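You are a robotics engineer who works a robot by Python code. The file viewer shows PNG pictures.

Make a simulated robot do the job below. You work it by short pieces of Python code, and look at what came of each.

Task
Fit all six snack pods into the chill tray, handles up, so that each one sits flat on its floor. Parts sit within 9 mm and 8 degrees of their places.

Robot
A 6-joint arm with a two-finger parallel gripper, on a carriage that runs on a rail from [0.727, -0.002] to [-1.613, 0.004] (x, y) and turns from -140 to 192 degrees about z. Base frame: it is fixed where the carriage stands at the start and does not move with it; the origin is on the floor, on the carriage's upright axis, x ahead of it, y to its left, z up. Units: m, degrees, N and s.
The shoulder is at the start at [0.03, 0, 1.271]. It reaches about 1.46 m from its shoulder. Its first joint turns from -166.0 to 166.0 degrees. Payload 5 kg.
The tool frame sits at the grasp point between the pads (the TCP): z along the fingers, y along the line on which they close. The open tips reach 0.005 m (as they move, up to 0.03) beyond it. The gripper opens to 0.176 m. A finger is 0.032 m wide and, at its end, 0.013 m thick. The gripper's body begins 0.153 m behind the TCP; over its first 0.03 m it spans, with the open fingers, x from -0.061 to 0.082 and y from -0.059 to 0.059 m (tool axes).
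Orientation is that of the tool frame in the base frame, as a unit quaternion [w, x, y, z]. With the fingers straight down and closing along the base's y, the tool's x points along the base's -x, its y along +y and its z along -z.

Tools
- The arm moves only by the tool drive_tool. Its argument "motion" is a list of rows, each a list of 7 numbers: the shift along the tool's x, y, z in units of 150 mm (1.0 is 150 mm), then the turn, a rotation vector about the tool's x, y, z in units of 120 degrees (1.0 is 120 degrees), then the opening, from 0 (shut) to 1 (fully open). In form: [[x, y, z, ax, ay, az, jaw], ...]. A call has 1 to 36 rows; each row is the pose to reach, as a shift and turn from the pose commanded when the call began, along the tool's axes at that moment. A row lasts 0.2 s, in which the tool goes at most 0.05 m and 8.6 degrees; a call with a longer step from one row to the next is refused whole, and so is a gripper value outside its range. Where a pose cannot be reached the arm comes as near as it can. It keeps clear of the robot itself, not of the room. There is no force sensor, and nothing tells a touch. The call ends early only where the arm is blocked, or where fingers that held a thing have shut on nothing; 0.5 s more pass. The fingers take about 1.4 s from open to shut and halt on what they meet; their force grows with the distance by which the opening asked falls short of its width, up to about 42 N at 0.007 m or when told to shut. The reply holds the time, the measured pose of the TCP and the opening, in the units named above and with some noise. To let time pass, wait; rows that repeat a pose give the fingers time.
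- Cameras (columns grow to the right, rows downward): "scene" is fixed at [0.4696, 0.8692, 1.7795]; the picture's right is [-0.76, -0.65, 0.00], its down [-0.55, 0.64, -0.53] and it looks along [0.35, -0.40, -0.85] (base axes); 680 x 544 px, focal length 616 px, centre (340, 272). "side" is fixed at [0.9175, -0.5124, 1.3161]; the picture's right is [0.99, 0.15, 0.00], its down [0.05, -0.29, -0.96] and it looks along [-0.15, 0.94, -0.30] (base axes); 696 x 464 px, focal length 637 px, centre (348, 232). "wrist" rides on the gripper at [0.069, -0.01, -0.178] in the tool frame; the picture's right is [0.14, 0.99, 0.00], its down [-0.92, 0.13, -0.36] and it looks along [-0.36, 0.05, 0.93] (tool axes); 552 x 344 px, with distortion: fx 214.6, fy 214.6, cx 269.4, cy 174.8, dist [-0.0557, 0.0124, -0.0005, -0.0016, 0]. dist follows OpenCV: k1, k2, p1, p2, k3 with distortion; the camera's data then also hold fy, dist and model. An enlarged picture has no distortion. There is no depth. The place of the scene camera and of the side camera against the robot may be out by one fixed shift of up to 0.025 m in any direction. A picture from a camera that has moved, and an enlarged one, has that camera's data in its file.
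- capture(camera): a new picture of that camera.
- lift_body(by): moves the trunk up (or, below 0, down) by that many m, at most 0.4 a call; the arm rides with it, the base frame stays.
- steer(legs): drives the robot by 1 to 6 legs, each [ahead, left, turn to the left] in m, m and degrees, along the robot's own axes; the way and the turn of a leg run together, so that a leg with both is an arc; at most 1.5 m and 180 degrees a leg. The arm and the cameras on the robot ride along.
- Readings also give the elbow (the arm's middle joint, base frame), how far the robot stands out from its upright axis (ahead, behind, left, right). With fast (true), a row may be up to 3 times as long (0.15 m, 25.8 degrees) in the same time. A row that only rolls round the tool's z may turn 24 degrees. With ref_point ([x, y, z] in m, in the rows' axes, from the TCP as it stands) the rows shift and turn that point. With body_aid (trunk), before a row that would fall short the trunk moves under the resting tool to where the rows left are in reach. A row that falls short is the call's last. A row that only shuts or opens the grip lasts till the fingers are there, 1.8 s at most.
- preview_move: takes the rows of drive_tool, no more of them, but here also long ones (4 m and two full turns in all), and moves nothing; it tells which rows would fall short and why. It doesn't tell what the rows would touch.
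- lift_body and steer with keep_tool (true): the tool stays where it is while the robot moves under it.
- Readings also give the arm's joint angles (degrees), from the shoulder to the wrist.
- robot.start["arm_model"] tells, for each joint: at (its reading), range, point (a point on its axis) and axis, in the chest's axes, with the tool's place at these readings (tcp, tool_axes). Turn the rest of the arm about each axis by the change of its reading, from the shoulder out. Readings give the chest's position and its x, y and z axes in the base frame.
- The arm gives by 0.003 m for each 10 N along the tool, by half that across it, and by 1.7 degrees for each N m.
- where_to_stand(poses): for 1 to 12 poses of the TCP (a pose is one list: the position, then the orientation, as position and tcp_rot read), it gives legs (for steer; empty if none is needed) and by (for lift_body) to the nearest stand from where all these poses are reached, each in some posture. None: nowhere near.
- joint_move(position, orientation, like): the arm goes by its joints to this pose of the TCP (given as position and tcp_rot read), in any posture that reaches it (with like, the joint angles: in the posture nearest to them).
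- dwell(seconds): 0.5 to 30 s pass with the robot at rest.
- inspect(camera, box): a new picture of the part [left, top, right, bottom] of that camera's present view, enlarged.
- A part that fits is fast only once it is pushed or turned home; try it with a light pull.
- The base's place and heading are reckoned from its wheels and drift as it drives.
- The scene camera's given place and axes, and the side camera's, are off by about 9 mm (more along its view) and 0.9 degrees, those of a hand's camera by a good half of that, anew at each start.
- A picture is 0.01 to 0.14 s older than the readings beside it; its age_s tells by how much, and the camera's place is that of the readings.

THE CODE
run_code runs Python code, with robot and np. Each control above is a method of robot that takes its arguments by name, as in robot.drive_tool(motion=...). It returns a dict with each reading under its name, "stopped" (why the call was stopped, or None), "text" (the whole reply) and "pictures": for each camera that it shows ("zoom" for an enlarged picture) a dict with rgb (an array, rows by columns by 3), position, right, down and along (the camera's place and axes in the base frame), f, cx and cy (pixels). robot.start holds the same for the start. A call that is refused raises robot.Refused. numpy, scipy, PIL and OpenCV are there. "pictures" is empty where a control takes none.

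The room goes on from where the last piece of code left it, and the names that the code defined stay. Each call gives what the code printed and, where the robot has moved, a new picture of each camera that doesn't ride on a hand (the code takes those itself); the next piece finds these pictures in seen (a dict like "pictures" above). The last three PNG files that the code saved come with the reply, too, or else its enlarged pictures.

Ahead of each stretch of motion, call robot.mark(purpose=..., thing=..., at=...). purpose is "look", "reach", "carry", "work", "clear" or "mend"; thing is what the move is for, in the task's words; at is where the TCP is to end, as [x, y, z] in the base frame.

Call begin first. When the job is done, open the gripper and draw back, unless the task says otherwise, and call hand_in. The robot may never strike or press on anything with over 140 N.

Request:
begin()

```text
The code runs in /workdir/runs/start0.
t: 0.0
position: [0.6751, -0.1109, 1.0861]
tcp_rot: [0.0, 0.001, 1.0, 0.0]
width: 0.1758
joint angles: [9.7, 31.5, 0.0, 118.1, 0.0, 30.4, -9.7]
elbow: [0.4009, -0.0622, 1.8021]
trunk travel left (down, up): [-0.238, 0.112]
robot x, y, heading: [0.0035, -0.0024, -0.1]
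stands out: [0.957, 1.843, 0.411, 0.247]
chest position: [-0.001, 0.0009, 1.2715]
chest axes: [[1.0, 0.0, 0.0], [0.0, 1.0, 0.0], [0.0, 0.0, 1.0]]
at 0 s; pictures: scene, side
```

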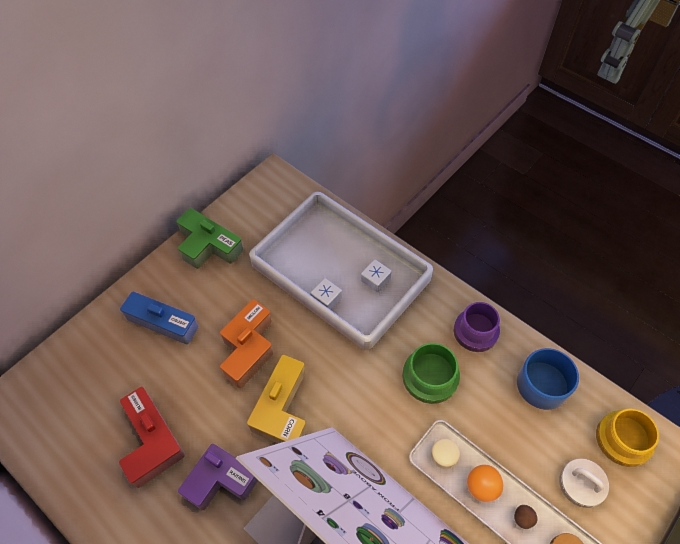

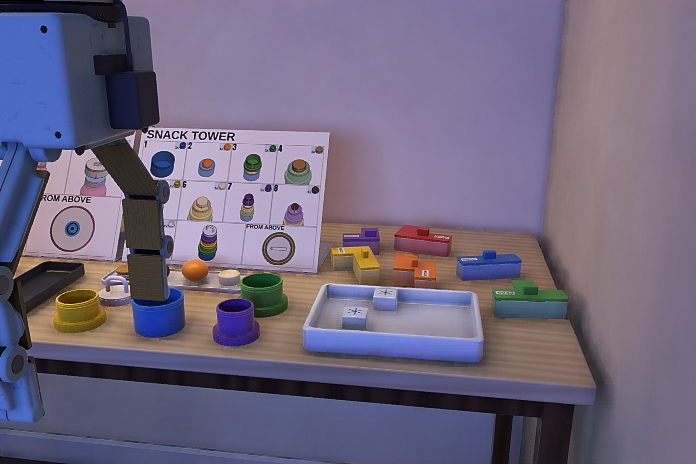

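```python
from PIL import Image
import cv2, json
print(robot.start.keys())
print(robot.start['text'])
print(robot.start['arm_model'])
for k,v in robot.start['pictures'].items():
    print(k,{a:b for a,b in v.items() if a!='rgb'})
def sv(p,name): Image.fromarray(p['rgb']).save(name)
z1=robot.inspect(camera='scene',box=[235,175,450,365])['pictures']['zoom']; sv(z1,'z1.png')
z2=robot.inspect(camera='scene',box=[100,190,320,400])['pictures']['zoom']; sv(z2,'z2.png')
z3=robot.inspect(camera='scene',box=[100,330,320,530])['pictures']['zoom']; sv(z3,'z3.png')
print({a:b for a,b in z1.items() if a!='rgb'}, z1['rgb'].shape)
```

```text
dict_keys(['stopped', 'text', 't', 'position', 'tcp_rot', 'width', 'joint angles', 'elbow', 'trunk travel left (down, up)', 'robot x, y, heading', 'stands out', 'chest position', 'chest axes', 'pictures', 'arm_model'])
t: 0.0
position: [0.6751, -0.1109, 1.0861]
tcp_rot: [0.0, 0.001, 1.0, 0.0]
width: 0.1758
joint angles: [9.7, 31.5, 0.0, 118.1, 0.0, 30.4, -9.7]
elbow: [0.4009, -0.0622, 1.8021]
trunk travel left (down, up): [-0.238, 0.112]
robot x, y, heading: [0.0035, -0.0024, -0.1]
stands out: [0.957, 1.843, 0.411, 0.247]
chest position: [-0.001, 0.0009, 1.2715]
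chest axes: [[1.0, 0.0, 0.0], [0.0, 1.0, 0.0], [0.0, 0.0, 1.0]]
{'at': [9.71, 31.49, 0.0, 118.08, 0.0, 30.42, -9.72], 'range': [[-164.0, 164.0], [-84.0, 118.0], [0.0, 0.0], [2.0, 147.0], [-164.0, 164.0], [-115.0, 115.0], [-172.0, 172.0]], 'point': [[0.03, 0.0, -0.178], [0.03, 0.0, 0.0], [0.1303, -0.0172, 0.1662], [0.4023, -0.0637, 0.5304], [0.5157, -0.0831, 0.4234], [0.6754, -0.1105, 0.1476], [0.6754, -0.1105, 0.0776]], 'axis': [[0.0, 0.0, -1.0], [0.1687, 0.9857, 0.0], [0.0, 0.0, 0.0], [0.1687, 0.9857, 0.0], [0.4992, -0.0855, -0.8622], [0.1687, 0.9857, 0.0], [0.0001, 0.0, -1.0]], 'slides': [False, False, False, False, False, False, False], 'tcp': [0.6754, -0.1105, -0.1854], 'tool_axes': [[-1.0, -0.0001, -0.0001], [-0.0001, 1.0, 0.0], [0.0001, 0.0, -1.0]]}
scene {'position': array([0.4696, 0.8692, 1.7795]), 'right': array([-0.7582, -0.652 ,  0.    ]), 'down': array([-0.5513,  0.641 , -0.534 ]), 'along': array([ 0.3482, -0.4049, -0.8455]), 'f': 615.6, 'cx': 340.0, 'cy': 272.0, 'age_s': 0.033}
wrist {'position': array([ 0.6065, -0.12  ,  1.263 ]), 'right': array([-1.377e-01,  9.905e-01, -3.000e-04]), 'down': array([0.9232, 0.1285, 0.3621]), 'along': array([ 0.3587,  0.0495, -0.9321]), 'f': 214.6, 'cx': 269.4, 'cy': 174.8, 'fy': 214.6, 'dist': array([-0.0557,  0.0124, -0.0005, -0.0016,  0.    ]), 'model': 'radial', 'age_s': 0.034}
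side {'position': array([ 0.9175, -0.5124,  1.3161]), 'right': array([0.9881, 0.1536, 0.    ]), 'down': array([ 0.0455, -0.2928, -0.9551]), 'along': array([-0.1467,  0.9437, -0.2963]), 'f': 637.4, 'cx': 348.0, 'cy': 232.0, 'age_s': 0.03}
{'position': array([0.4696, 0.8692, 1.7795]), 'right': array([-0.7582, -0.652 ,  0.    ]), 'down': array([-0.5513,  0.641 , -0.534 ]), 'along': array([ 0.3482, -0.4049, -0.8455]), 'f': 1762.7, 'cx': 332.8, 'cy': 277.7, 'age_s': 0.033} (544, 680, 3)
at 0 s; pictures: z1.png, z2.png, z3.png
```

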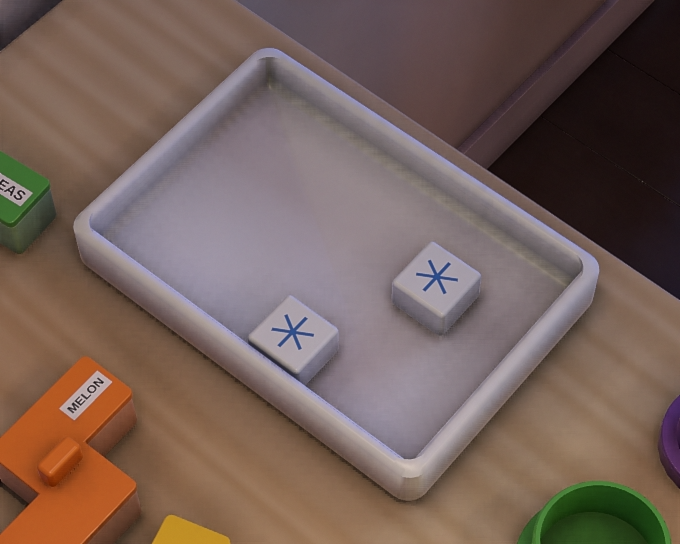

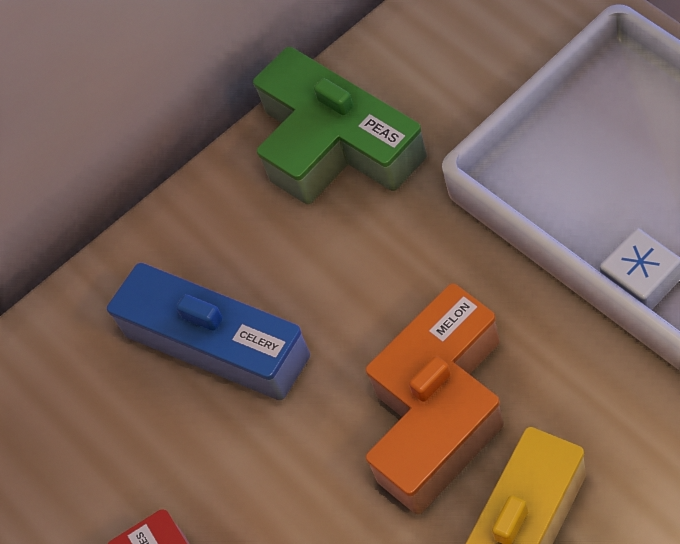

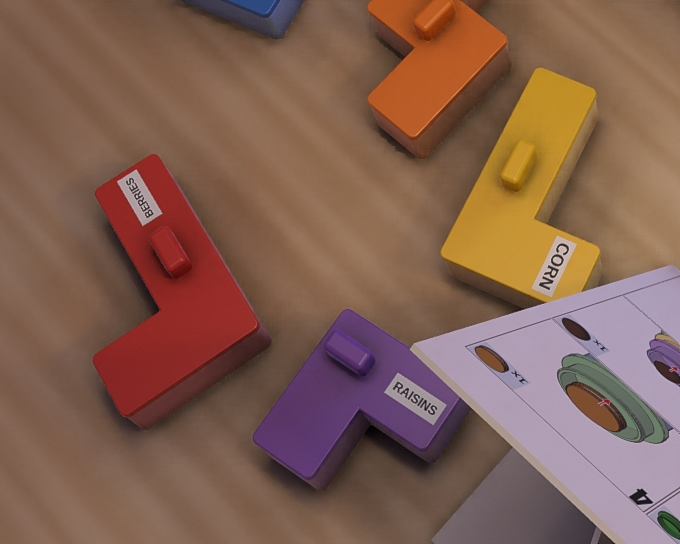

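```python
s1=robot.inspect(camera='side',box=[295,255,495,385])['pictures']['zoom']; sv(s1,'s1.png')
s2=robot.inspect(camera='side',box=[320,180,580,350])['pictures']['zoom']; sv(s2,'s2.png')
w0=robot.capture(camera='wrist')['pictures']['wrist']; sv(w0,'w0.png')
```

```text
at 0 s; pictures: s1.png, s2.png, w0.png
```

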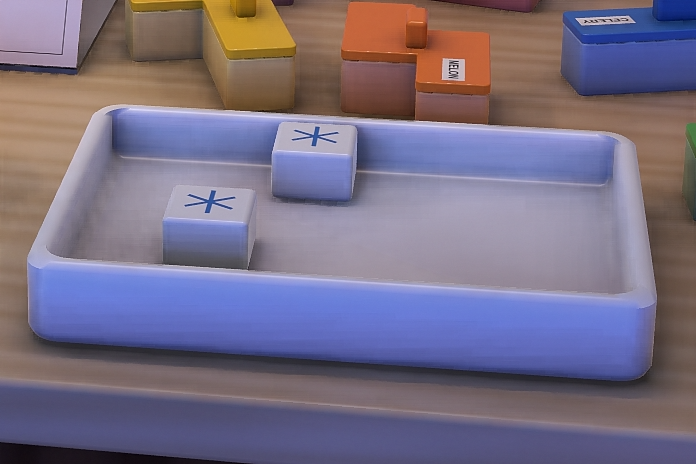

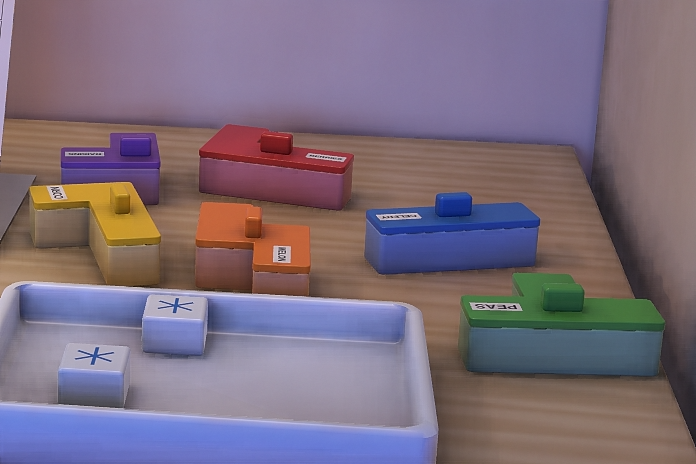

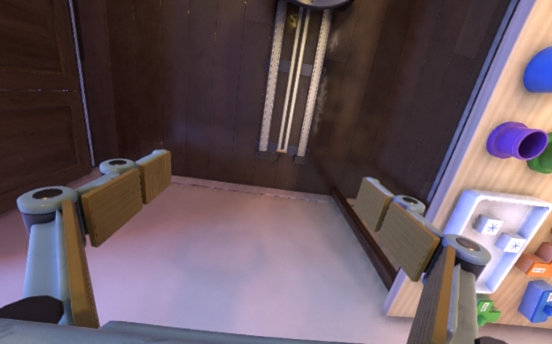

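```python
np.set_printoptions(precision=4,suppress=True,linewidth=150)
def ray(p,uv):
    u,v=uv
    if 'dist' in p and p['dist'] is not None and np.any(p['dist']):
        K=np.array([[p['f'],0,p['cx']],[0,p.get('fy',p['f']),p['cy']],[0,0,1]])
        x,y=cv2.undistortPoints(np.array([[[u,v]]],float),K,np.array(p['dist']))[0,0]
    else:
        x=(u-p['cx'])/p['f']; y=(v-p['cy'])/p['f']
    d=x*np.array(p['right'])+y*np.array(p['down'])+np.array(p['along'])
    return np.array(p['position']),d/np.linalg.norm(d)
def tri(obs):
    A=np.zeros((3,3));b=np.zeros(3);rs=[]
    for p,uv in obs:
        o,d=ray(p,uv);M=np.eye(3)-np.outer(d,d);A+=M;b+=M@o;rs.append((o,M))
    X=np.linalg.solve(A,b)
    return X,[round(float(np.linalg.norm(M@(X-o))),4) for o,M in rs]
def onz(p,uv,z):
    o,d=ray(p,uv);return o+d*(z-o[2])/d[2]
print('star1',tri([(z1,(437,277)),(s1,(210,201))]))
print('star2',tri([(z1,(293,332)),(s1,(315,136))]))
print('star1 w',tri([(z1,(437,277)),(s1,(210,201)),(w0,(490,226))]))
print('star2 w',tri([(z1,(293,332)),(s1,(315,136)),(w0,(515,244))]))
for n,a,b in [('green',(z2,(333,91)),(s2,(563,286))),('blue',(z2,(197,307)),(s2,(454,195))),('orange',(z2,(428,375)),(s2,(253,212))),('yellow',(z3,(517,162)),(s2,(120,192))),('red',(z3,(168,248)),(s2,(277,134))),('purple',(z3,(348,349)),(s2,(135,139)))]:
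    print(n,tri([a,b]))
for n,a,b in [('peas',(z2,(381,130)),(s2,(496,306))),('celery',(z2,(259,340)),(s2,(399,216))),('melon',(z2,(452,319)),(s2,(282,254))),('corn',(z3,(554,266)),(s2,(57,192))),('berr',(z3,(139,197)),(s2,(325,157))),('rais',(z3,(415,399)),(s2,(85,154)))]:
    print(n,tri([a,b]))
```

```text
star1 (array([0.7865, 0.406 , 0.8971]), [0.0, 0.0])
star2 (array([0.8263, 0.4899, 0.897 ]), [0.0, 0.0])
star1 w (array([0.7928, 0.3989, 0.8936]), [0.0062, 0.0083, 0.0112])
star2 w (array([0.8318, 0.4844, 0.8939]), [0.0052, 0.0072, 0.0098])
green (array([1.0686, 0.5305, 0.909 ]), [0.0002, 0.0002])
blue (array([1.0097, 0.6998, 0.9092]), [0.0006, 0.0006])
orange (array([0.8665, 0.6393, 0.9096]), [0.0003, 0.0003])
yellow (array([0.7667, 0.6727, 0.9082]), [0.0002, 0.0002])
red (array([0.8745, 0.8293, 0.9104]), [0.0014, 0.0014])
purple (array([0.7619, 0.8033, 0.9092]), [0.0004, 0.0004])
peas (array([1.0285, 0.5263, 0.8948]), [0.0006, 0.0006])
celery (array([0.9706, 0.6872, 0.8952]), [0.0005, 0.0005])
melon (array([0.8894, 0.598 , 0.8947]), [0.0001, 0.0001])
corn (array([0.7148, 0.6997, 0.8963]), [0.0004, 0.0004])
berr (array([0.9149, 0.8203, 0.8959]), [0.0005, 0.0005])
rais (array([0.7215, 0.7974, 0.8963]), [0.0006, 0.0006])
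at 0 s; pictures: none, as the robot has not moved
```

```python
def proj(p,X):
    X=np.asarray(X,float);D=X-np.array(p['position'])
    z=D@np.array(p['along']);x=D@np.array(p['right'])/z;y=D@np.array(p['down'])/z
    if 'dist' in p and p['dist'] is not None and np.any(p['dist']):
        k1,k2,p1,p2,k3=p['dist'];r2=x*x+y*y;s=1+k1*r2+k2*r2**2+k3*r2**3
        x,y=x*s+2*p1*x*y+p2*(r2+2*x*x),y*s+p1*(r2+2*y*y)+2*p2*x*y
    return np.stack([p['f']*x+p['cx'],p.get('fy',p['f'])*y+p['cy']],-1)
def zoom(cam,box): return robot.inspect(camera=cam,box=[int(round(b)) for b in box])['pictures']['zoom']
def mosaic(cam,box,w=136,h=109,ov=12):
    out=[]
    for t in range(box[1],box[3]-ov,h-ov):
        for l in range(box[0],box[2]-ov,w-ov):
            H=544 if cam=='scene' else 464
            tt=min(t,H-h)
            out.append(zoom(cam,[l,tt,l+w,tt+h]))
    return out
def ortho(ps,x0,x1,y0,y1,z,res):
    xs=np.arange(x0,x1,res);ys=np.arange(y1,y0,-res)
    X,Y=np.meshgrid(xs,ys);P=np.stack([X,Y,np.full_like(X,z)],-1)
    acc=np.zeros(X.shape+(3,));ws=np.zeros(X.shape)
    for p in ps:
        uv=(proj(p,P)-0.5).astype(np.float32);H,W=p['rgb'].shape[:2]
        w=np.clip(np.minimum(np.minimum(uv[...,0],W-1-uv[...,0]),np.minimum(uv[...,1],H-1-uv[...,1])),0,30)
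        acc+=cv2.remap(p['rgb'],uv[...,0],uv[...,1],cv2.INTER_LINEAR)*w[...,None];ws+=w
    return (acc/np.maximum(ws,1e-6)[...,None]).astype(np.uint8)
MS=mosaic('scene',[105,180,450,525])
print(len(MS))
O=ortho(MS,0.66,1.16,0.30,0.92,0.895,0.0005)
Image.fromarray(O).save('o.png')
```

```text
12
at 0 s; pictures: o.png
```

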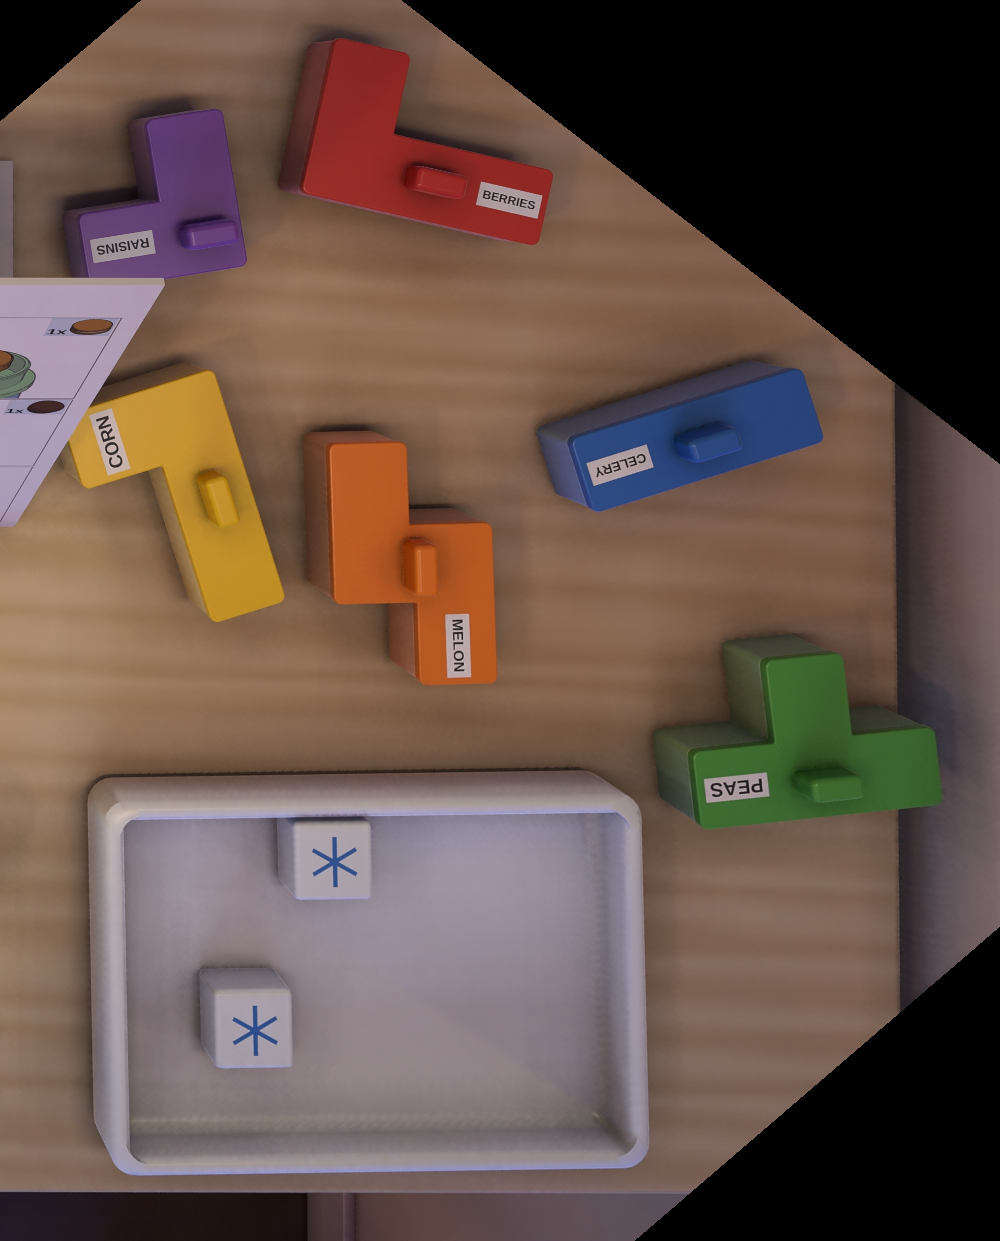

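```python
# shapes in own frame: origin at handle centre, handle's long axis along x
SH={'red':[(-1,0),(0,0),(1,0),(-1,1)],
    'yellow':[(-1,0),(0,0),(1,0),(-1,-1)],
    'orange':[(-1,-.5),(0,-.5),(0,.5),(1,.5)],
    'green':[(-1,0),(0,0),(1,0),(0,1)],
    'blue':[(-1,0),(0,0),(1,0)],
    'purple':[(0,0),(-1,0),(0,1)]}
YAW0={'red':-13,'yellow':-73,'orange':-88,'green':6,'blue':18,'purple':9}
def R2(a):
    a=np.radians(a);return np.array([[np.cos(a),-np.sin(a)],[np.sin(a),np.cos(a)]])
free={(i,j) for i in range(6) for j in range(4)}-{(1,1),(2,3)}
PL={}
for n,c in SH.items():
    PL[n]=[];seen_=set()
    for a in (0,90,180,270):
        cc=np.array(c)@R2(a).T
        for i in np.arange(0,6,.5):
            for j in np.arange(0,4,.5):
                q=cc+[i,j]
                if np.abs(q-np.round(q)).max()>1e-6: continue
                s=frozenset((int(round(x)),int(round(y))) for x,y in q)
                if s<=free and s not in seen_: seen_.add(s);PL[n].append((s,a,(i,j)))
sols=[]
def rec(rem,names,cur):
    if not names: sols.append(dict(cur));return
    c=min(rem)
    for n in names:
        for s,a,h in PL[n]:
            if c in s and s<=rem: rec(rem-s,[m for m in names if m!=n],cur+[(n,(s,a,h))])
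rec(frozenset(free),list(SH),[])
for s in sols:
    g=[['#']*6 for _ in range(4)]
    for n,(cs,a,h) in s.items():
        for i,j in cs:g[j][i]=n[0].upper()
    print('\n'.join(' '.join(r) for r in g[::-1]));print({n:(a,tuple(map(float,h)),(a-YAW0[n]+180)%360-180) for n,(cs,a,h) in s.items()});print()
a=zoom('side',[480,160,696,464]);sv(a,'a.png');b=zoom('scene',[340,0,680,272]);sv(b,'b.png');c=zoom('side',[0,0,300,464]);sv(c,'c.png')
```

```text
P P # B B B
P G G G O O
R # G O O Y
R R R Y Y Y
{'red': (0, (1.0, 0.0), 13), 'purple': (180, (0.0, 3.0), 171), 'green': (180, (2.0, 2.0), 174), 'yellow': (180, (4.0, 0.0), -107), 'orange': (0, (4.0, 1.5), 88), 'blue': (0, (4.0, 3.0), -18)}
at 0 s; pictures: a.png, b.png, c.png
```

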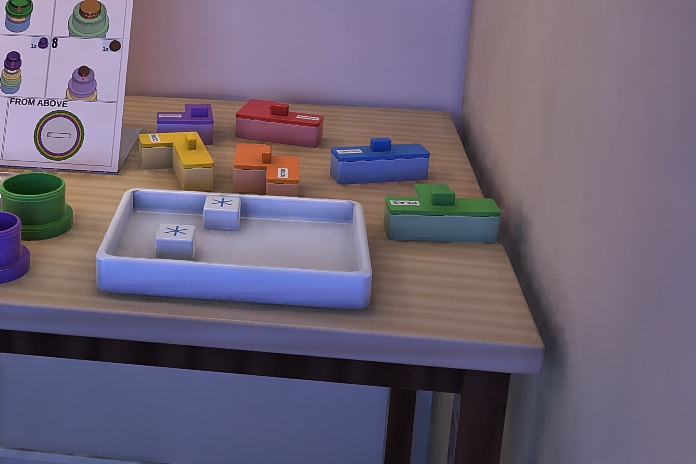

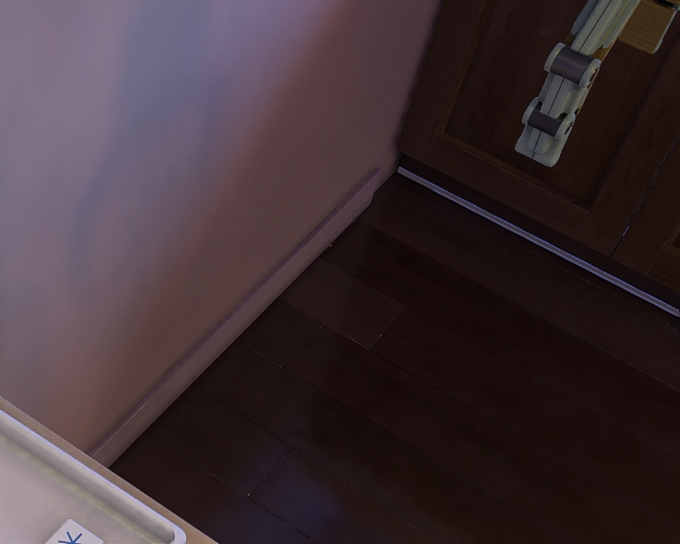

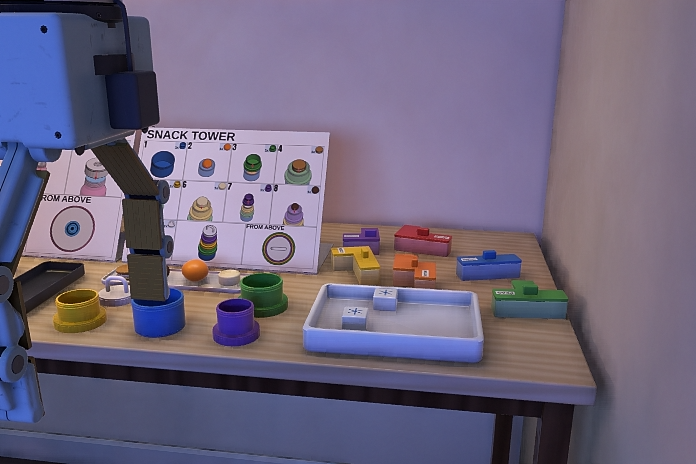

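```python
SC=robot.start['pictures']['scene'];SD=robot.start['pictures']['side']
print('baseboard',onz(b,(110,468),0),onz(b,(372,203),0))
print('sign top right',tri([(z3,(412,345)),(SD,(330,132))]))
print('sign bottom right',tri([(z3,(675,266)),(SD,(318,272))]))
print('table corner',tri([(SC,(273,154)),(SD,(595,387))]))
print('wall corner ray',[ (y,(lambda o,d:o+d*(y-o[1])/d[1])(*ray(SD,(543,220)))) for y in (0.9,1.0,1.1)])
print('table back corner',onz(SD,(533,233),0.86), onz(SC,(0,465),0.86))
print('wrist: baseboard',onz(w0,(175,176),0),onz(w0,(330,196),0),'table corner',onz(w0,(388,317),0.86))
print('wrist stars',onz(w0,(490,226),0.897),onz(w0,(515,244),0.897))
f1=zoom('side',[60,170,255,300+10]);sv(f1,'a.png')
f2=zoom('scene',[566,0,680,91]);sv(f2,'b.png')
f3=zoom('wrist',[380,170,552,344]);sv(f3,'c.png')
print({a:b for a,b in f3.items() if a!='rgb'})
```

```text
baseboard [ 1.1584 -0.2318  0.    ] [ 1.1629 -1.1189 -0.    ]
sign top right (array([0.674 , 0.8021, 1.1204]), [0.0011, 0.0011])
sign bottom right (array([0.6743, 0.65  , 0.8645]), [0.0022, 0.0022])
table corner (array([1.1347, 0.3016, 0.8554]), [0.0015, 0.0015])
wall corner ray [(0.9, array([1.1369, 0.9   , 0.9215])), (1.0, array([1.1524, 1.    , 0.8936])), (1.1, array([1.1679, 1.1   , 0.8656]))]
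table back corner [1.1322 1.0005 0.86  ] [1.0089 1.011  0.86  ]
wrist: baseboard [ 1.1839 -0.6485  0.    ] [1.1862 0.3645 0.    ] table corner [1.1479 0.299  0.86  ]
wrist stars [0.799  0.3851 0.897 ] [0.8369 0.4713 0.897 ]
{'position': array([ 0.6065, -0.12  ,  1.263 ]), 'right': array([-0.1377,  0.9905, -0.0003]), 'down': array([0.9232, 0.1285, 0.3621]), 'along': array([ 0.3587,  0.0495, -0.9321]), 'f': 399.4, 'cx': -16.4, 'cy': 9.0, 'age_s': 0.034}
at 0 s; pictures: a.png, b.png, c.png
```

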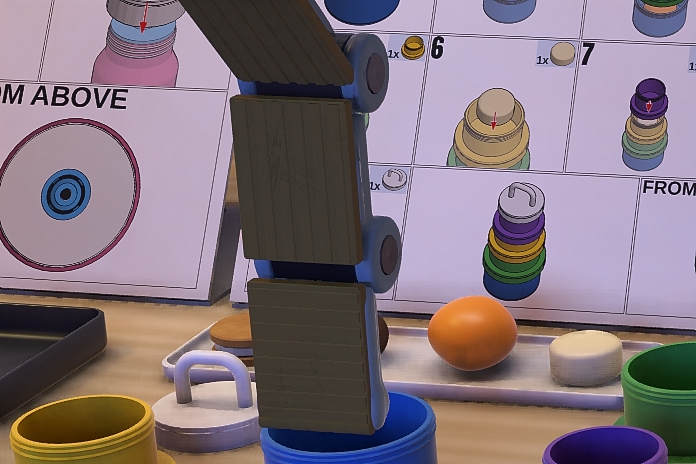

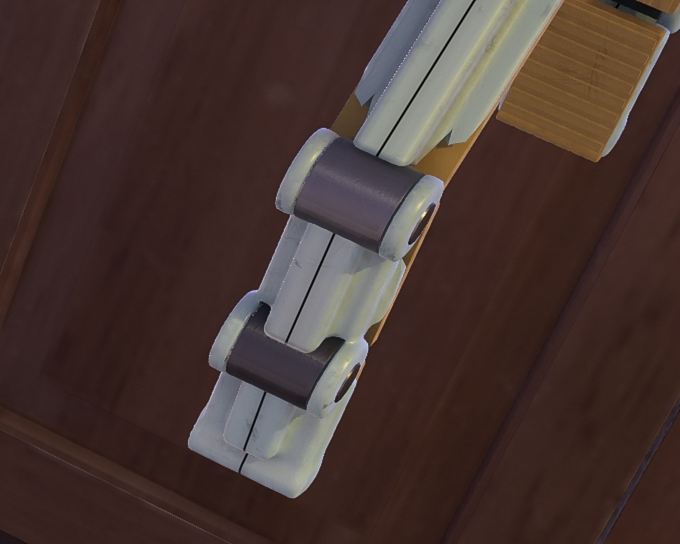

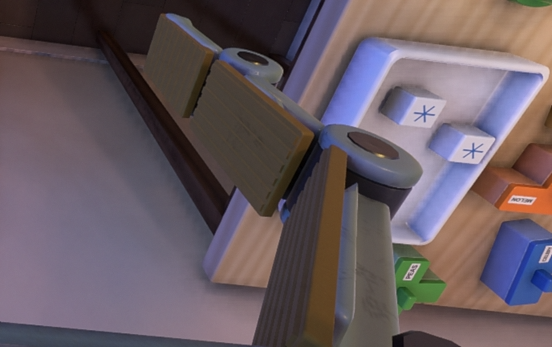

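```python
p0=np.array(robot.start['position'])
obs=[(f1,(260,428),p0+[-.016,.0879,-.005]),(f1,(375,434),p0+[.016,.0879,-.005]),(f2,(497,117),p0+[.016,-.0879,-.005]),(f2,(599,161),p0+[-.016,-.0879,-.005]),
     (f2,(188,443),p0+[.016,.0879+.013,-.005]),(f2,(300,497),p0+[-.016,.0879+.013,-.005])]
A=np.zeros((3,3));bb=np.zeros(3)
for p,uv,X in obs:
    o,d=ray(p,uv);M=np.eye(3)-np.outer(d,d);A+=M;bb+=M@(X-o);print(proj(p,X),uv)
sh=np.linalg.solve(A,bb);print('shift',sh)
for p,uv,X in obs: print(proj(p,X-sh),uv)
from scipy.spatial.transform import Rotation as Rot
def Rtool(yaw): return Rot.from_euler('z',yaw,degrees=True)*Rot.from_euler('y',180,degrees=True)
def q(yaw):
    x,y,z,w=Rtool(yaw).as_quat();return [w,x,y,z]
H0={'green':(1.0686,.5305),'blue':(1.0097,.6998),'orange':(.8665,.6393),'yellow':(.7667,.6727),'red':(.8745,.8293),'purple':(.7619,.8033)}
poses=[[h[0]+.012,h[1]-.015,0.925]+q(0) for h in H0.values()]+[[0.76,0.35,0.93]+q(0),[0.93,0.48,0.93]+q(0),[0.76,0.35,1.03]+q(0),[0.885,0.815,1.03]+q(0)]
print(robot.where_to_stand(poses=poses)['text'])
```

```text
[310.9736 462.9777] (260, 428)
[423.7096 470.5653] (375, 434)
[415.7827 174.5415] (497, 117)
[515.6531 219.2188] (599, 161)
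[105.9008 500.5668] (188, 443)
[209.9014 552.2054] (300, 497)
shift [ 0.0099  0.014  -0.0163]
[245.3203 425.1401] (260, 428)
[360.9058 432.6333] (375, 434)
[490.6295 117.9304] (497, 117)
[592.3458 162.5017] (599, 161)
[182.8606 443.4045] (188, 443)
[288.9194 495.0032] (300, 497)
legs: [[0.4524, -0.0011, 0.0]]
by: 0.0
at 0 s; pictures: scene, side
```

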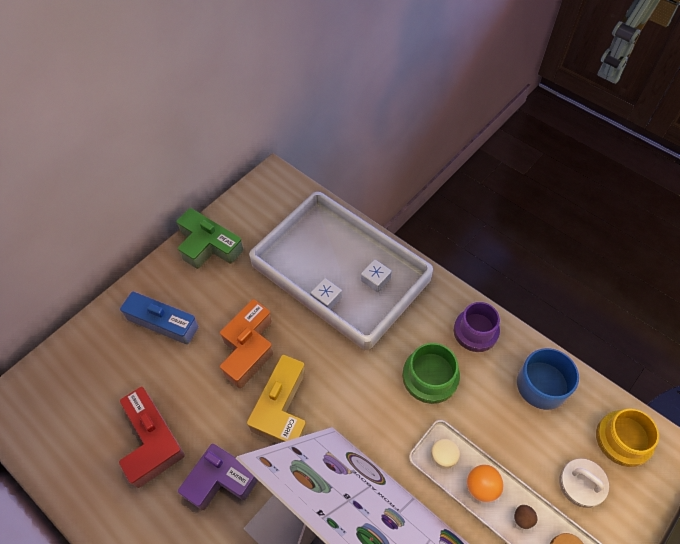

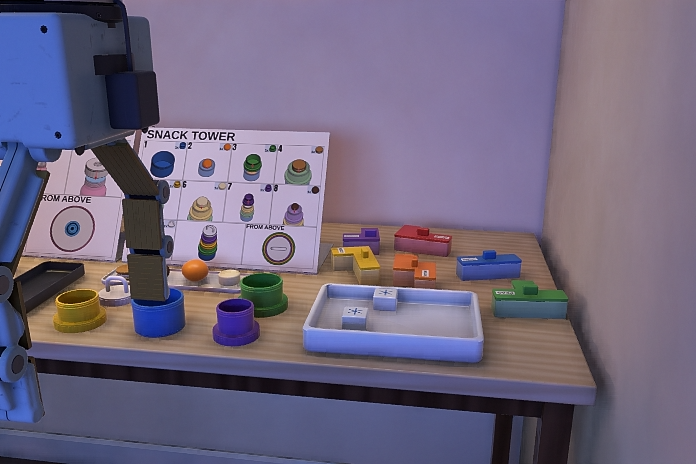

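```python
def zat(cam,X,k=6):
    P=SC if cam=='scene' else SD
    H,W=P['rgb'].shape[:2];u,v=proj(P,X);w=W/k;h=H/k
    l=np.clip(u-w/2,0,W-w);t=np.clip(v-h/2,0,H-h)
    return zoom(cam,[l,t,l+w,t+h])
Z0={n:(zat('scene',[*h,0.89],5),zat('side',[*h,0.885])) for n,h in H0.items()}
ZT=(mosaic('scene',[240,180,440,360]),mosaic('side',[296,272,490,366],w=116,h=77))
sv(Z0['blue'][0],'a.png');sv(Z0['blue'][1],'b.png')
sv(zoom('wrist',[200,0,440,160]),'c.png')
```

```text
at 0 s; pictures: a.png, b.png, c.png
```

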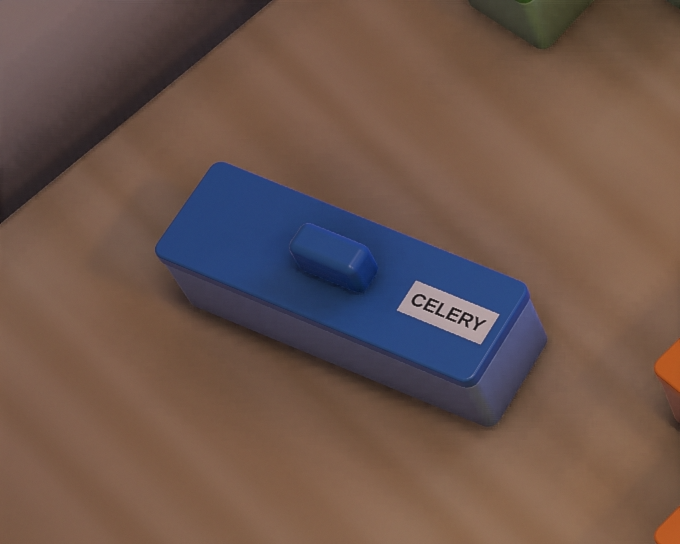

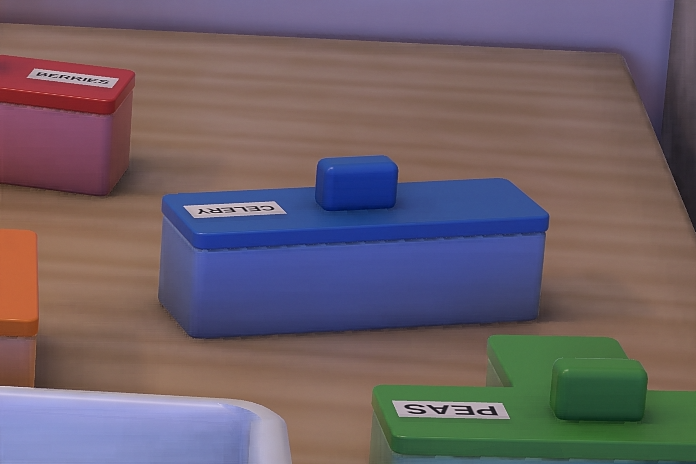

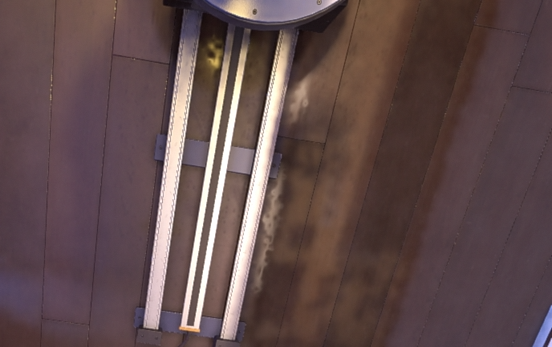

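```python
from scipy.optimize import least_squares
from scipy.ndimage import map_coordinates, gaussian_filter
def outline(n):
    cs={tuple(map(float,c)) for c in SH[n]};E=[]
    for (x,y) in cs:
        for nx,ny in((1,0),(-1,0),(0,1),(0,-1)):
            if (x+nx,y+ny) not in cs:E.append((x+nx/2,y+ny/2,nx,ny))
    return E
GEO=dict(P=0.042,g=0.0015,lid=0.006,H=0.038)
def samples(n,levels=('top','lid')):
    S=[]
    for x,y,nx,ny in outline(n):
        for t in np.linspace(-.33,.33,9):
            for lv in levels: S.append((x-ny*t,y+nx*t,nx,ny,{'top':0,'lid':1,'bot':2}[lv]))
    return np.array(S)
def Rp(pose):
    r=Rot.from_euler('z',pose[3],degrees=True)
    if len(pose)>4: r=Rot.from_rotvec([pose[4],pose[5],0],degrees=True)*r
    return r
def pts(S,pose,G=None):
    G=G or GEO
    ins=G['g']+np.where(S[:,4]==0,0.0004,np.where(S[:,4]==1,0.0002,0.001))
    z=np.where(S[:,4]==0,-0.0004,np.where(S[:,4]==1,-G['lid'],-G['H']))
    L=np.c_[S[:,0]*G['P']-S[:,2]*ins,S[:,1]*G['P']-S[:,3]*ins,z]
    r=Rp(pose)
    return r.apply(L)+pose[:3],r.apply(np.c_[S[:,2],S[:,3],0*z]),r.apply(np.c_[-S[:,3],S[:,2],0*z])
def lab(p):
    if '_lab' not in p:
        L=cv2.cvtColor(p['rgb'].astype(np.float32)/255,cv2.COLOR_RGB2Lab)
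        p['_lab']=gaussian_filter(L,(1,1,0))
    return p['_lab']
def search(p,X,T,r,minG=1.5):
    uv=proj(p,X);t=proj(p,X+T*1e-3)-uv;t/=np.linalg.norm(t,axis=1)[:,None];nn=np.c_[-t[:,1],t[:,0]]
    s=np.arange(-r-1,r+1.01,.5);L=lab(p);prof=0
    for o in(-2,0,2):
        Q=uv[:,None,:]+s[None,:,None]*nn[:,None,:]+o*t[:,None,:]-0.5
        prof=prof+np.stack([map_coordinates(L[...,c],[Q[...,1],Q[...,0]],order=1,mode='nearest') for c in range(3)],-1)/3
    g=np.linalg.norm(prof[:,2:]-prof[:,:-2],axis=-1);ss=s[1:-1]
    k=g[:,1:-1].argmax(1)+1;i=np.arange(len(k));a,b_,c=g[i,k-1],g[i,k],g[i,k+1]
    d=ss[k]+.5*np.clip(.5*(a-c)/(a-2*b_+c-1e-9),-1,1)
    H,W=L.shape[:2]
    ok=(b_>minG)&(b_>=a)&(b_>=c)&(uv[:,0]>3)&(uv[:,0]<W-3)&(uv[:,1]>3)&(uv[:,1]<H-3)
    return uv+d[:,None]*nn,nn,ok
def inside(n,pose,X,m=0.0):
    L=Rp(pose).inv().apply(X-pose[:3]);ok=np.zeros(len(X),bool);P=GEO['P']
    for dx in(-1,1):
        pass
    def inn(Q):
        o=np.zeros(len(Q),bool)
        for c in SH[n]: o|=(np.abs(Q[:,0]-c[0]*P)<=P/2)&(np.abs(Q[:,1]-c[1]*P)<=P/2)
        return o
    g=GEO['g']+m;ok=np.ones(len(X),bool)
    for dx in(-g,g):
        for dy in(-g,g): ok&=inn(L[:,:2]+[dx,dy])
    ok&=(L[:,2]<-m)&(L[:,2]>-GEO['H'])
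    ok|=(np.abs(L[:,0])<.015)&(np.abs(L[:,1])<.008)&(L[:,2]>0)&(L[:,2]<.018)
    return ok
def visible(n,pose,p,S,occ=None):
    X,N,T=pts(S,pose);V=p['position']-X;V/=np.linalg.norm(V,axis=1)[:,None];f=(V*N).sum(1)
    m=np.where(S[:,4]==0,f<-0.0,f>0.1)
    for t in np.arange(.004,.13,.003):
        m&=~inside(n,pose,X+V*t,0.001)
        if occ: m&=~occ(X+V*t)
    return m
def match(n,pose,ps,r,occ=None,levels=('top','lid')):
    S=samples(n,levels);M=[]
    for p in ps:
        Sv=S[visible(n,pose,p,S,occ)]
        if not len(Sv):continue
        X,N,T=pts(Sv,pose);uv,nn,ok=search(p,X,T,r);M.append((p,Sv[ok],uv[ok],nn[ok]))
    return M
def resid(M,pose,G=None): return np.concatenate([((proj(p,pts(S,pose,G)[0])-uv)*nn).sum(1) for p,S,uv,nn in M if len(S)])
def fit(n,pose,ps,rs=(8,5,3),occ=None,fixz=False,levels=('top','lid')):
    pose=np.array(pose,float);z=pose[2]
    for r in rs:
        M=match(n,pose,ps,r,occ,levels)
        f=(lambda x:np.r_[resid(M,x),(x[2]-z)*1e6]) if fixz else (lambda x:resid(M,x))
        pose=least_squares(f,pose,loss='cauchy',f_scale=max(.7,r/4),x_scale=[1e-3]*3+[1]*(len(pose)-3)).x
    e=resid(M,pose);return pose,M,(len(e),round(float(np.median(np.abs(e))),2))
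def draw(M,pose):
    ims=[]
    for p,S,uv,nn in M:
        im=p['rgb'].copy()
        if len(S):
            for u in uv: cv2.circle(im,tuple(np.round(u-.5).astype(int)),1,(255,0,255),-1)
            for u in proj(p,pts(S,pose)[0]): cv2.circle(im,tuple(np.round(u-.5).astype(int)),1,(0,255,255),-1)
        ims.append(im)
    return hcat(ims)
def hcat(ims):
    H=max(i.shape[0] for i in ims);return np.hstack([np.pad(i,((0,H-i.shape[0]),(0,0),(0,0))) for i in ims])
POSE={};MM={}
for n in SH:
    POSE[n],MM[n],e=fit(n,[*H0[n],0.895,YAW0[n]],Z0[n]);print(n,POSE[n],e)
names=list(SH)
def fa(x):
    G=dict(GEO,P=x[0],g=x[1],lid=x[2]);return np.concatenate([resid(MM[n],x[3+4*i:7+4*i],G) for i,n in enumerate(names)])
r=least_squares(fa,np.r_[.042,.0015,.006,np.concatenate([POSE[n] for n in names])],loss='cauchy',x_scale='jac')
print(r.x[:3],r.x[3:].reshape(-1,4),np.median(abs(r.fun)))
Image.fromarray(np.vstack([draw(MM[n],POSE[n]) for n in names[:3]])).save('a.png')
Image.fromarray(np.vstack([draw(MM[n],POSE[n]) for n in names[3:]])).save('b.png')
```

```text
red [  0.8761   0.829    0.8961 -12.8155] (114, 0.43)
yellow [  0.7674   0.6709   0.896  -72.9981] (148, 0.61)
orange [  0.8671   0.6379   0.895  -88.7133] (153, 0.57)
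green [1.0696 0.5301 0.894  6.0256] (135, 0.34)
blue [ 1.0102  0.6999  0.8949 17.3514] (105, 0.22)
purple [0.7631 0.8036 0.8966 9.2839] (84, 0.19)
[0.0416 0.0015 0.0063] [[  0.8757   0.8291   0.8963 -12.5951]
 [  0.7672   0.6714   0.8961 -72.9565]
 [  0.8669   0.6378   0.8952 -88.41  ]
 [  1.0695   0.53     0.8942   5.9829]
 [  1.0098   0.6996   0.8951  17.3624]
 [  0.7631   0.8036   0.8968   9.065 ]] 0.39544131338986804
at 0 s; pictures: a.png, b.png
```

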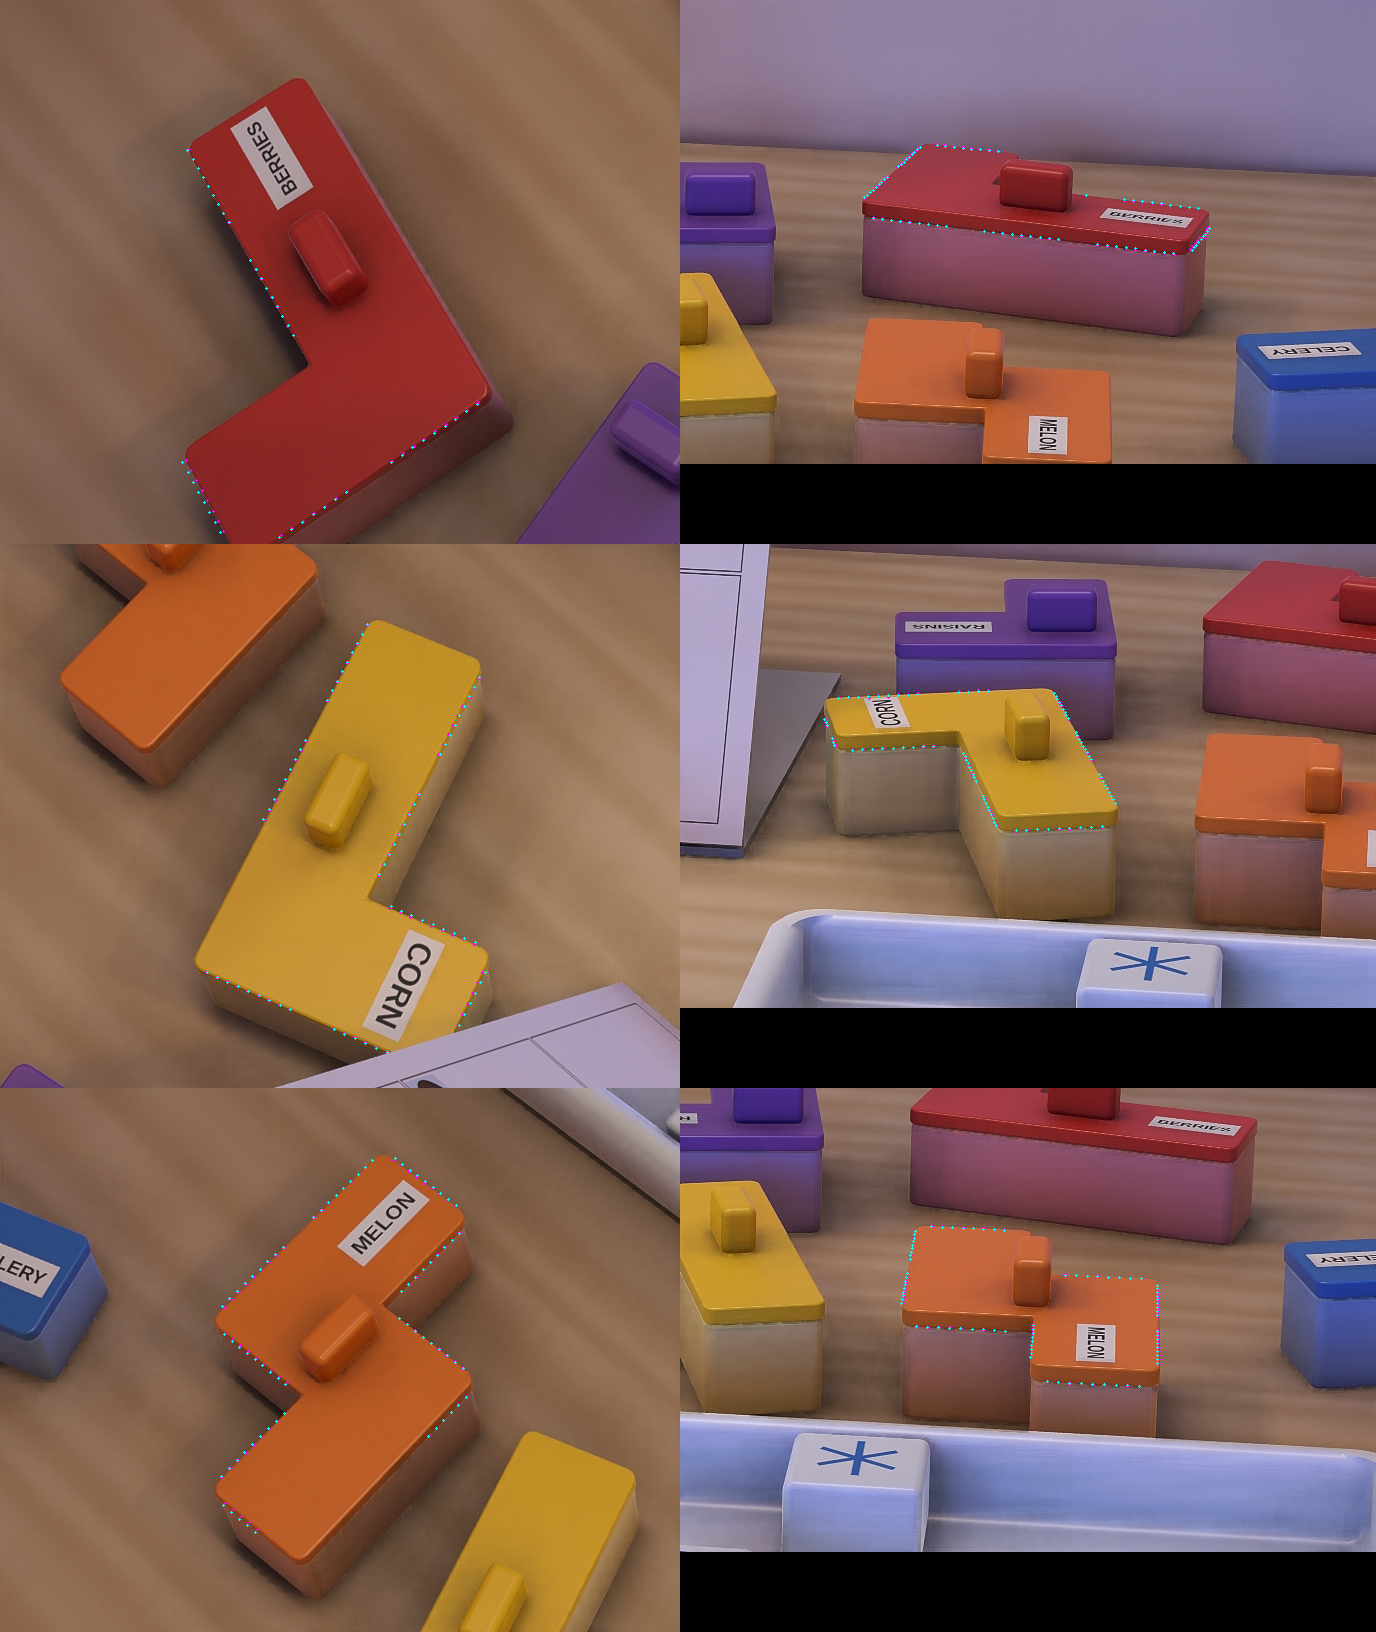

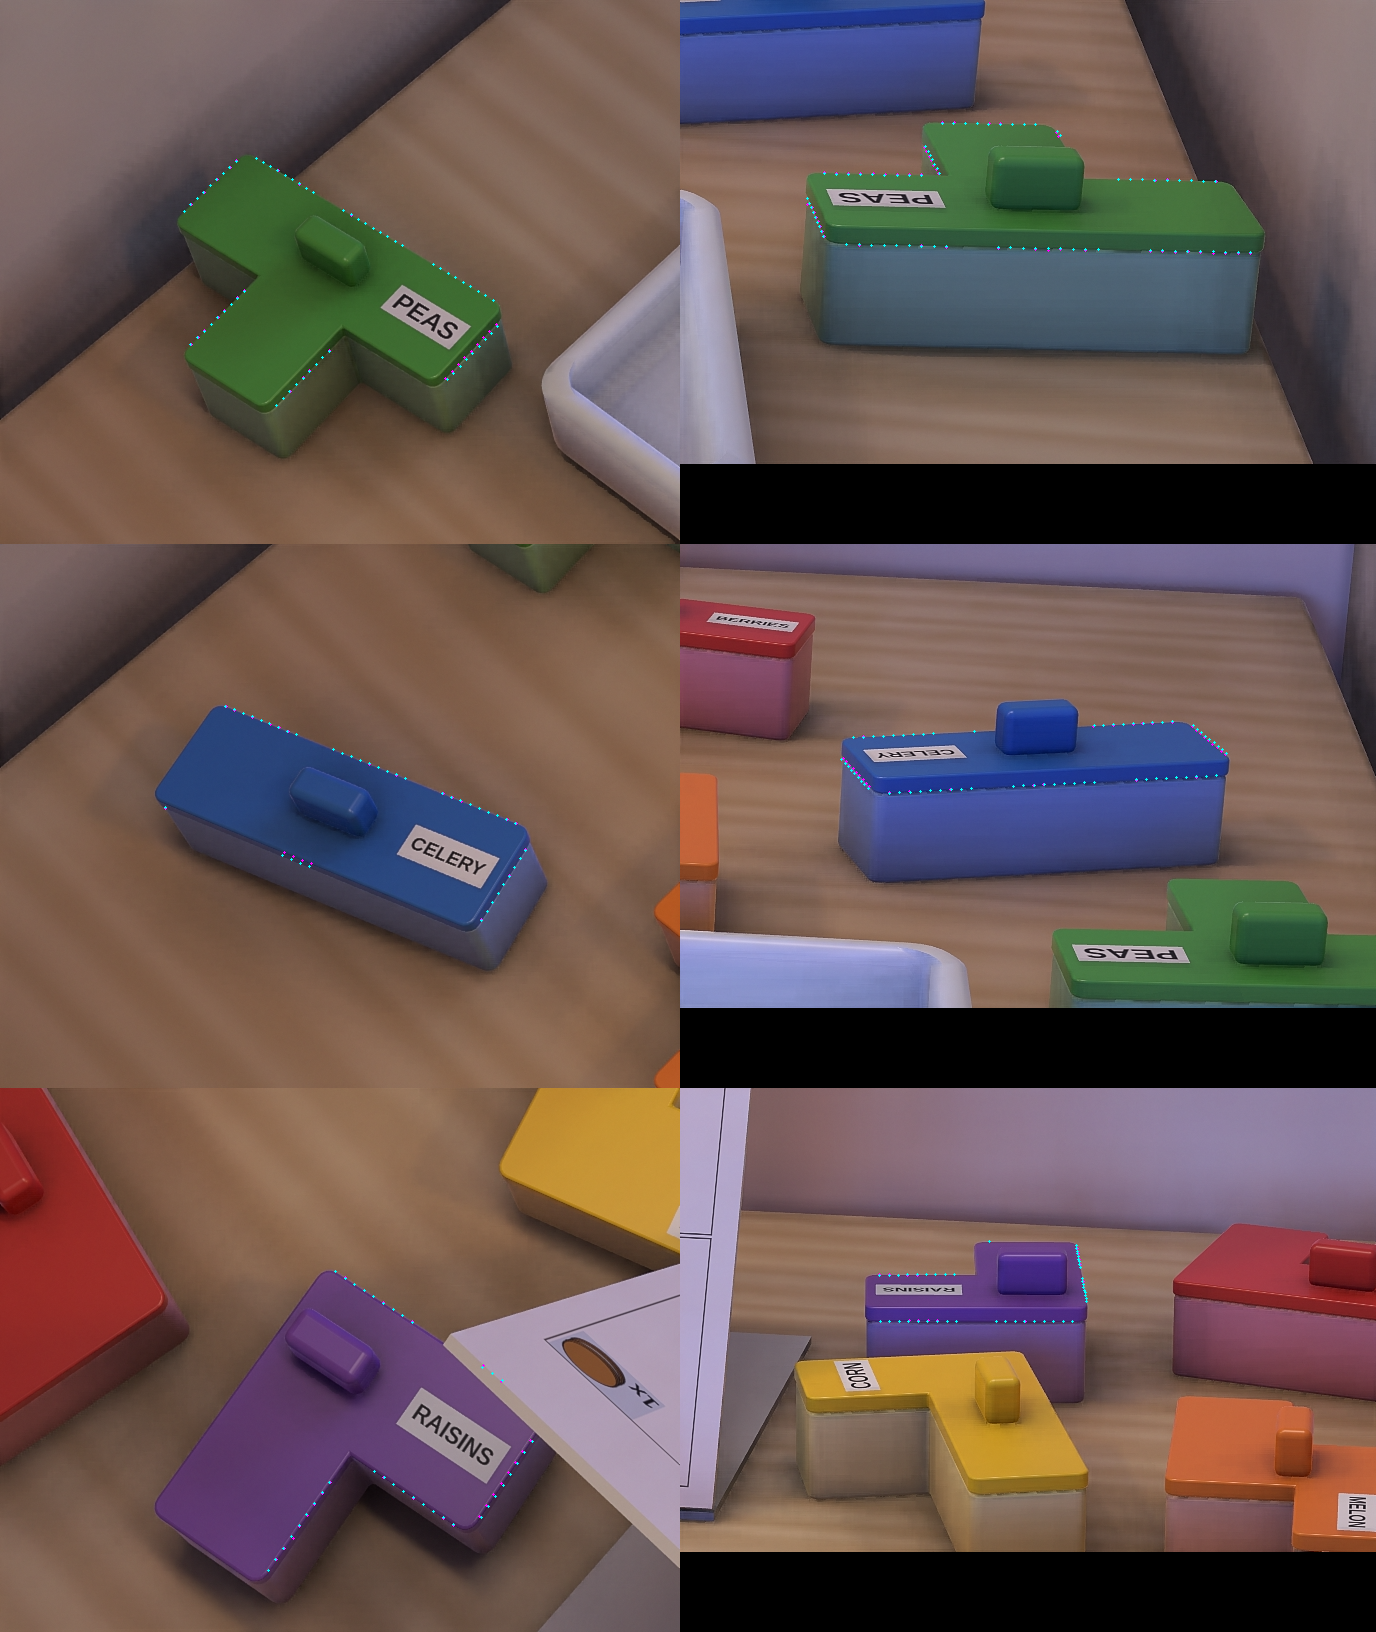

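```python
robot.mark(purpose='reach',thing='melon snack pod',at=[0.877,0.652,0.915])
r=robot.steer(legs=[[0.38,0,60]])
print(r['text']);print(r['stopped'],list(r['pictures']))
ST=r
```

```text
t: 3.1
position: [0.7557, 0.5256, 1.0863]
tcp_rot: [0.001, -0.498, 0.867, 0.0]
width: 0.1758
joint angles: [9.7, 31.5, 0.0, 118.1, -0.2, 30.5, -9.5]
elbow: [0.579, 0.3125, 1.8012]
trunk travel left (down, up): [-0.238, 0.112]
robot x, y, heading: [0.3185, 0.0004, 59.3]
stands out: [0.738, 1.207, 1.933, 0.62]
chest position: [0.3187, -0.0012, 1.2711]
chest axes: [[0.507, 0.8619, 0.0002], [-0.8619, 0.507, 0.0], [-0.0001, -0.0002, 1.0]]
cut short: leg 1
None []
at 3 s; pictures: scene, side
```

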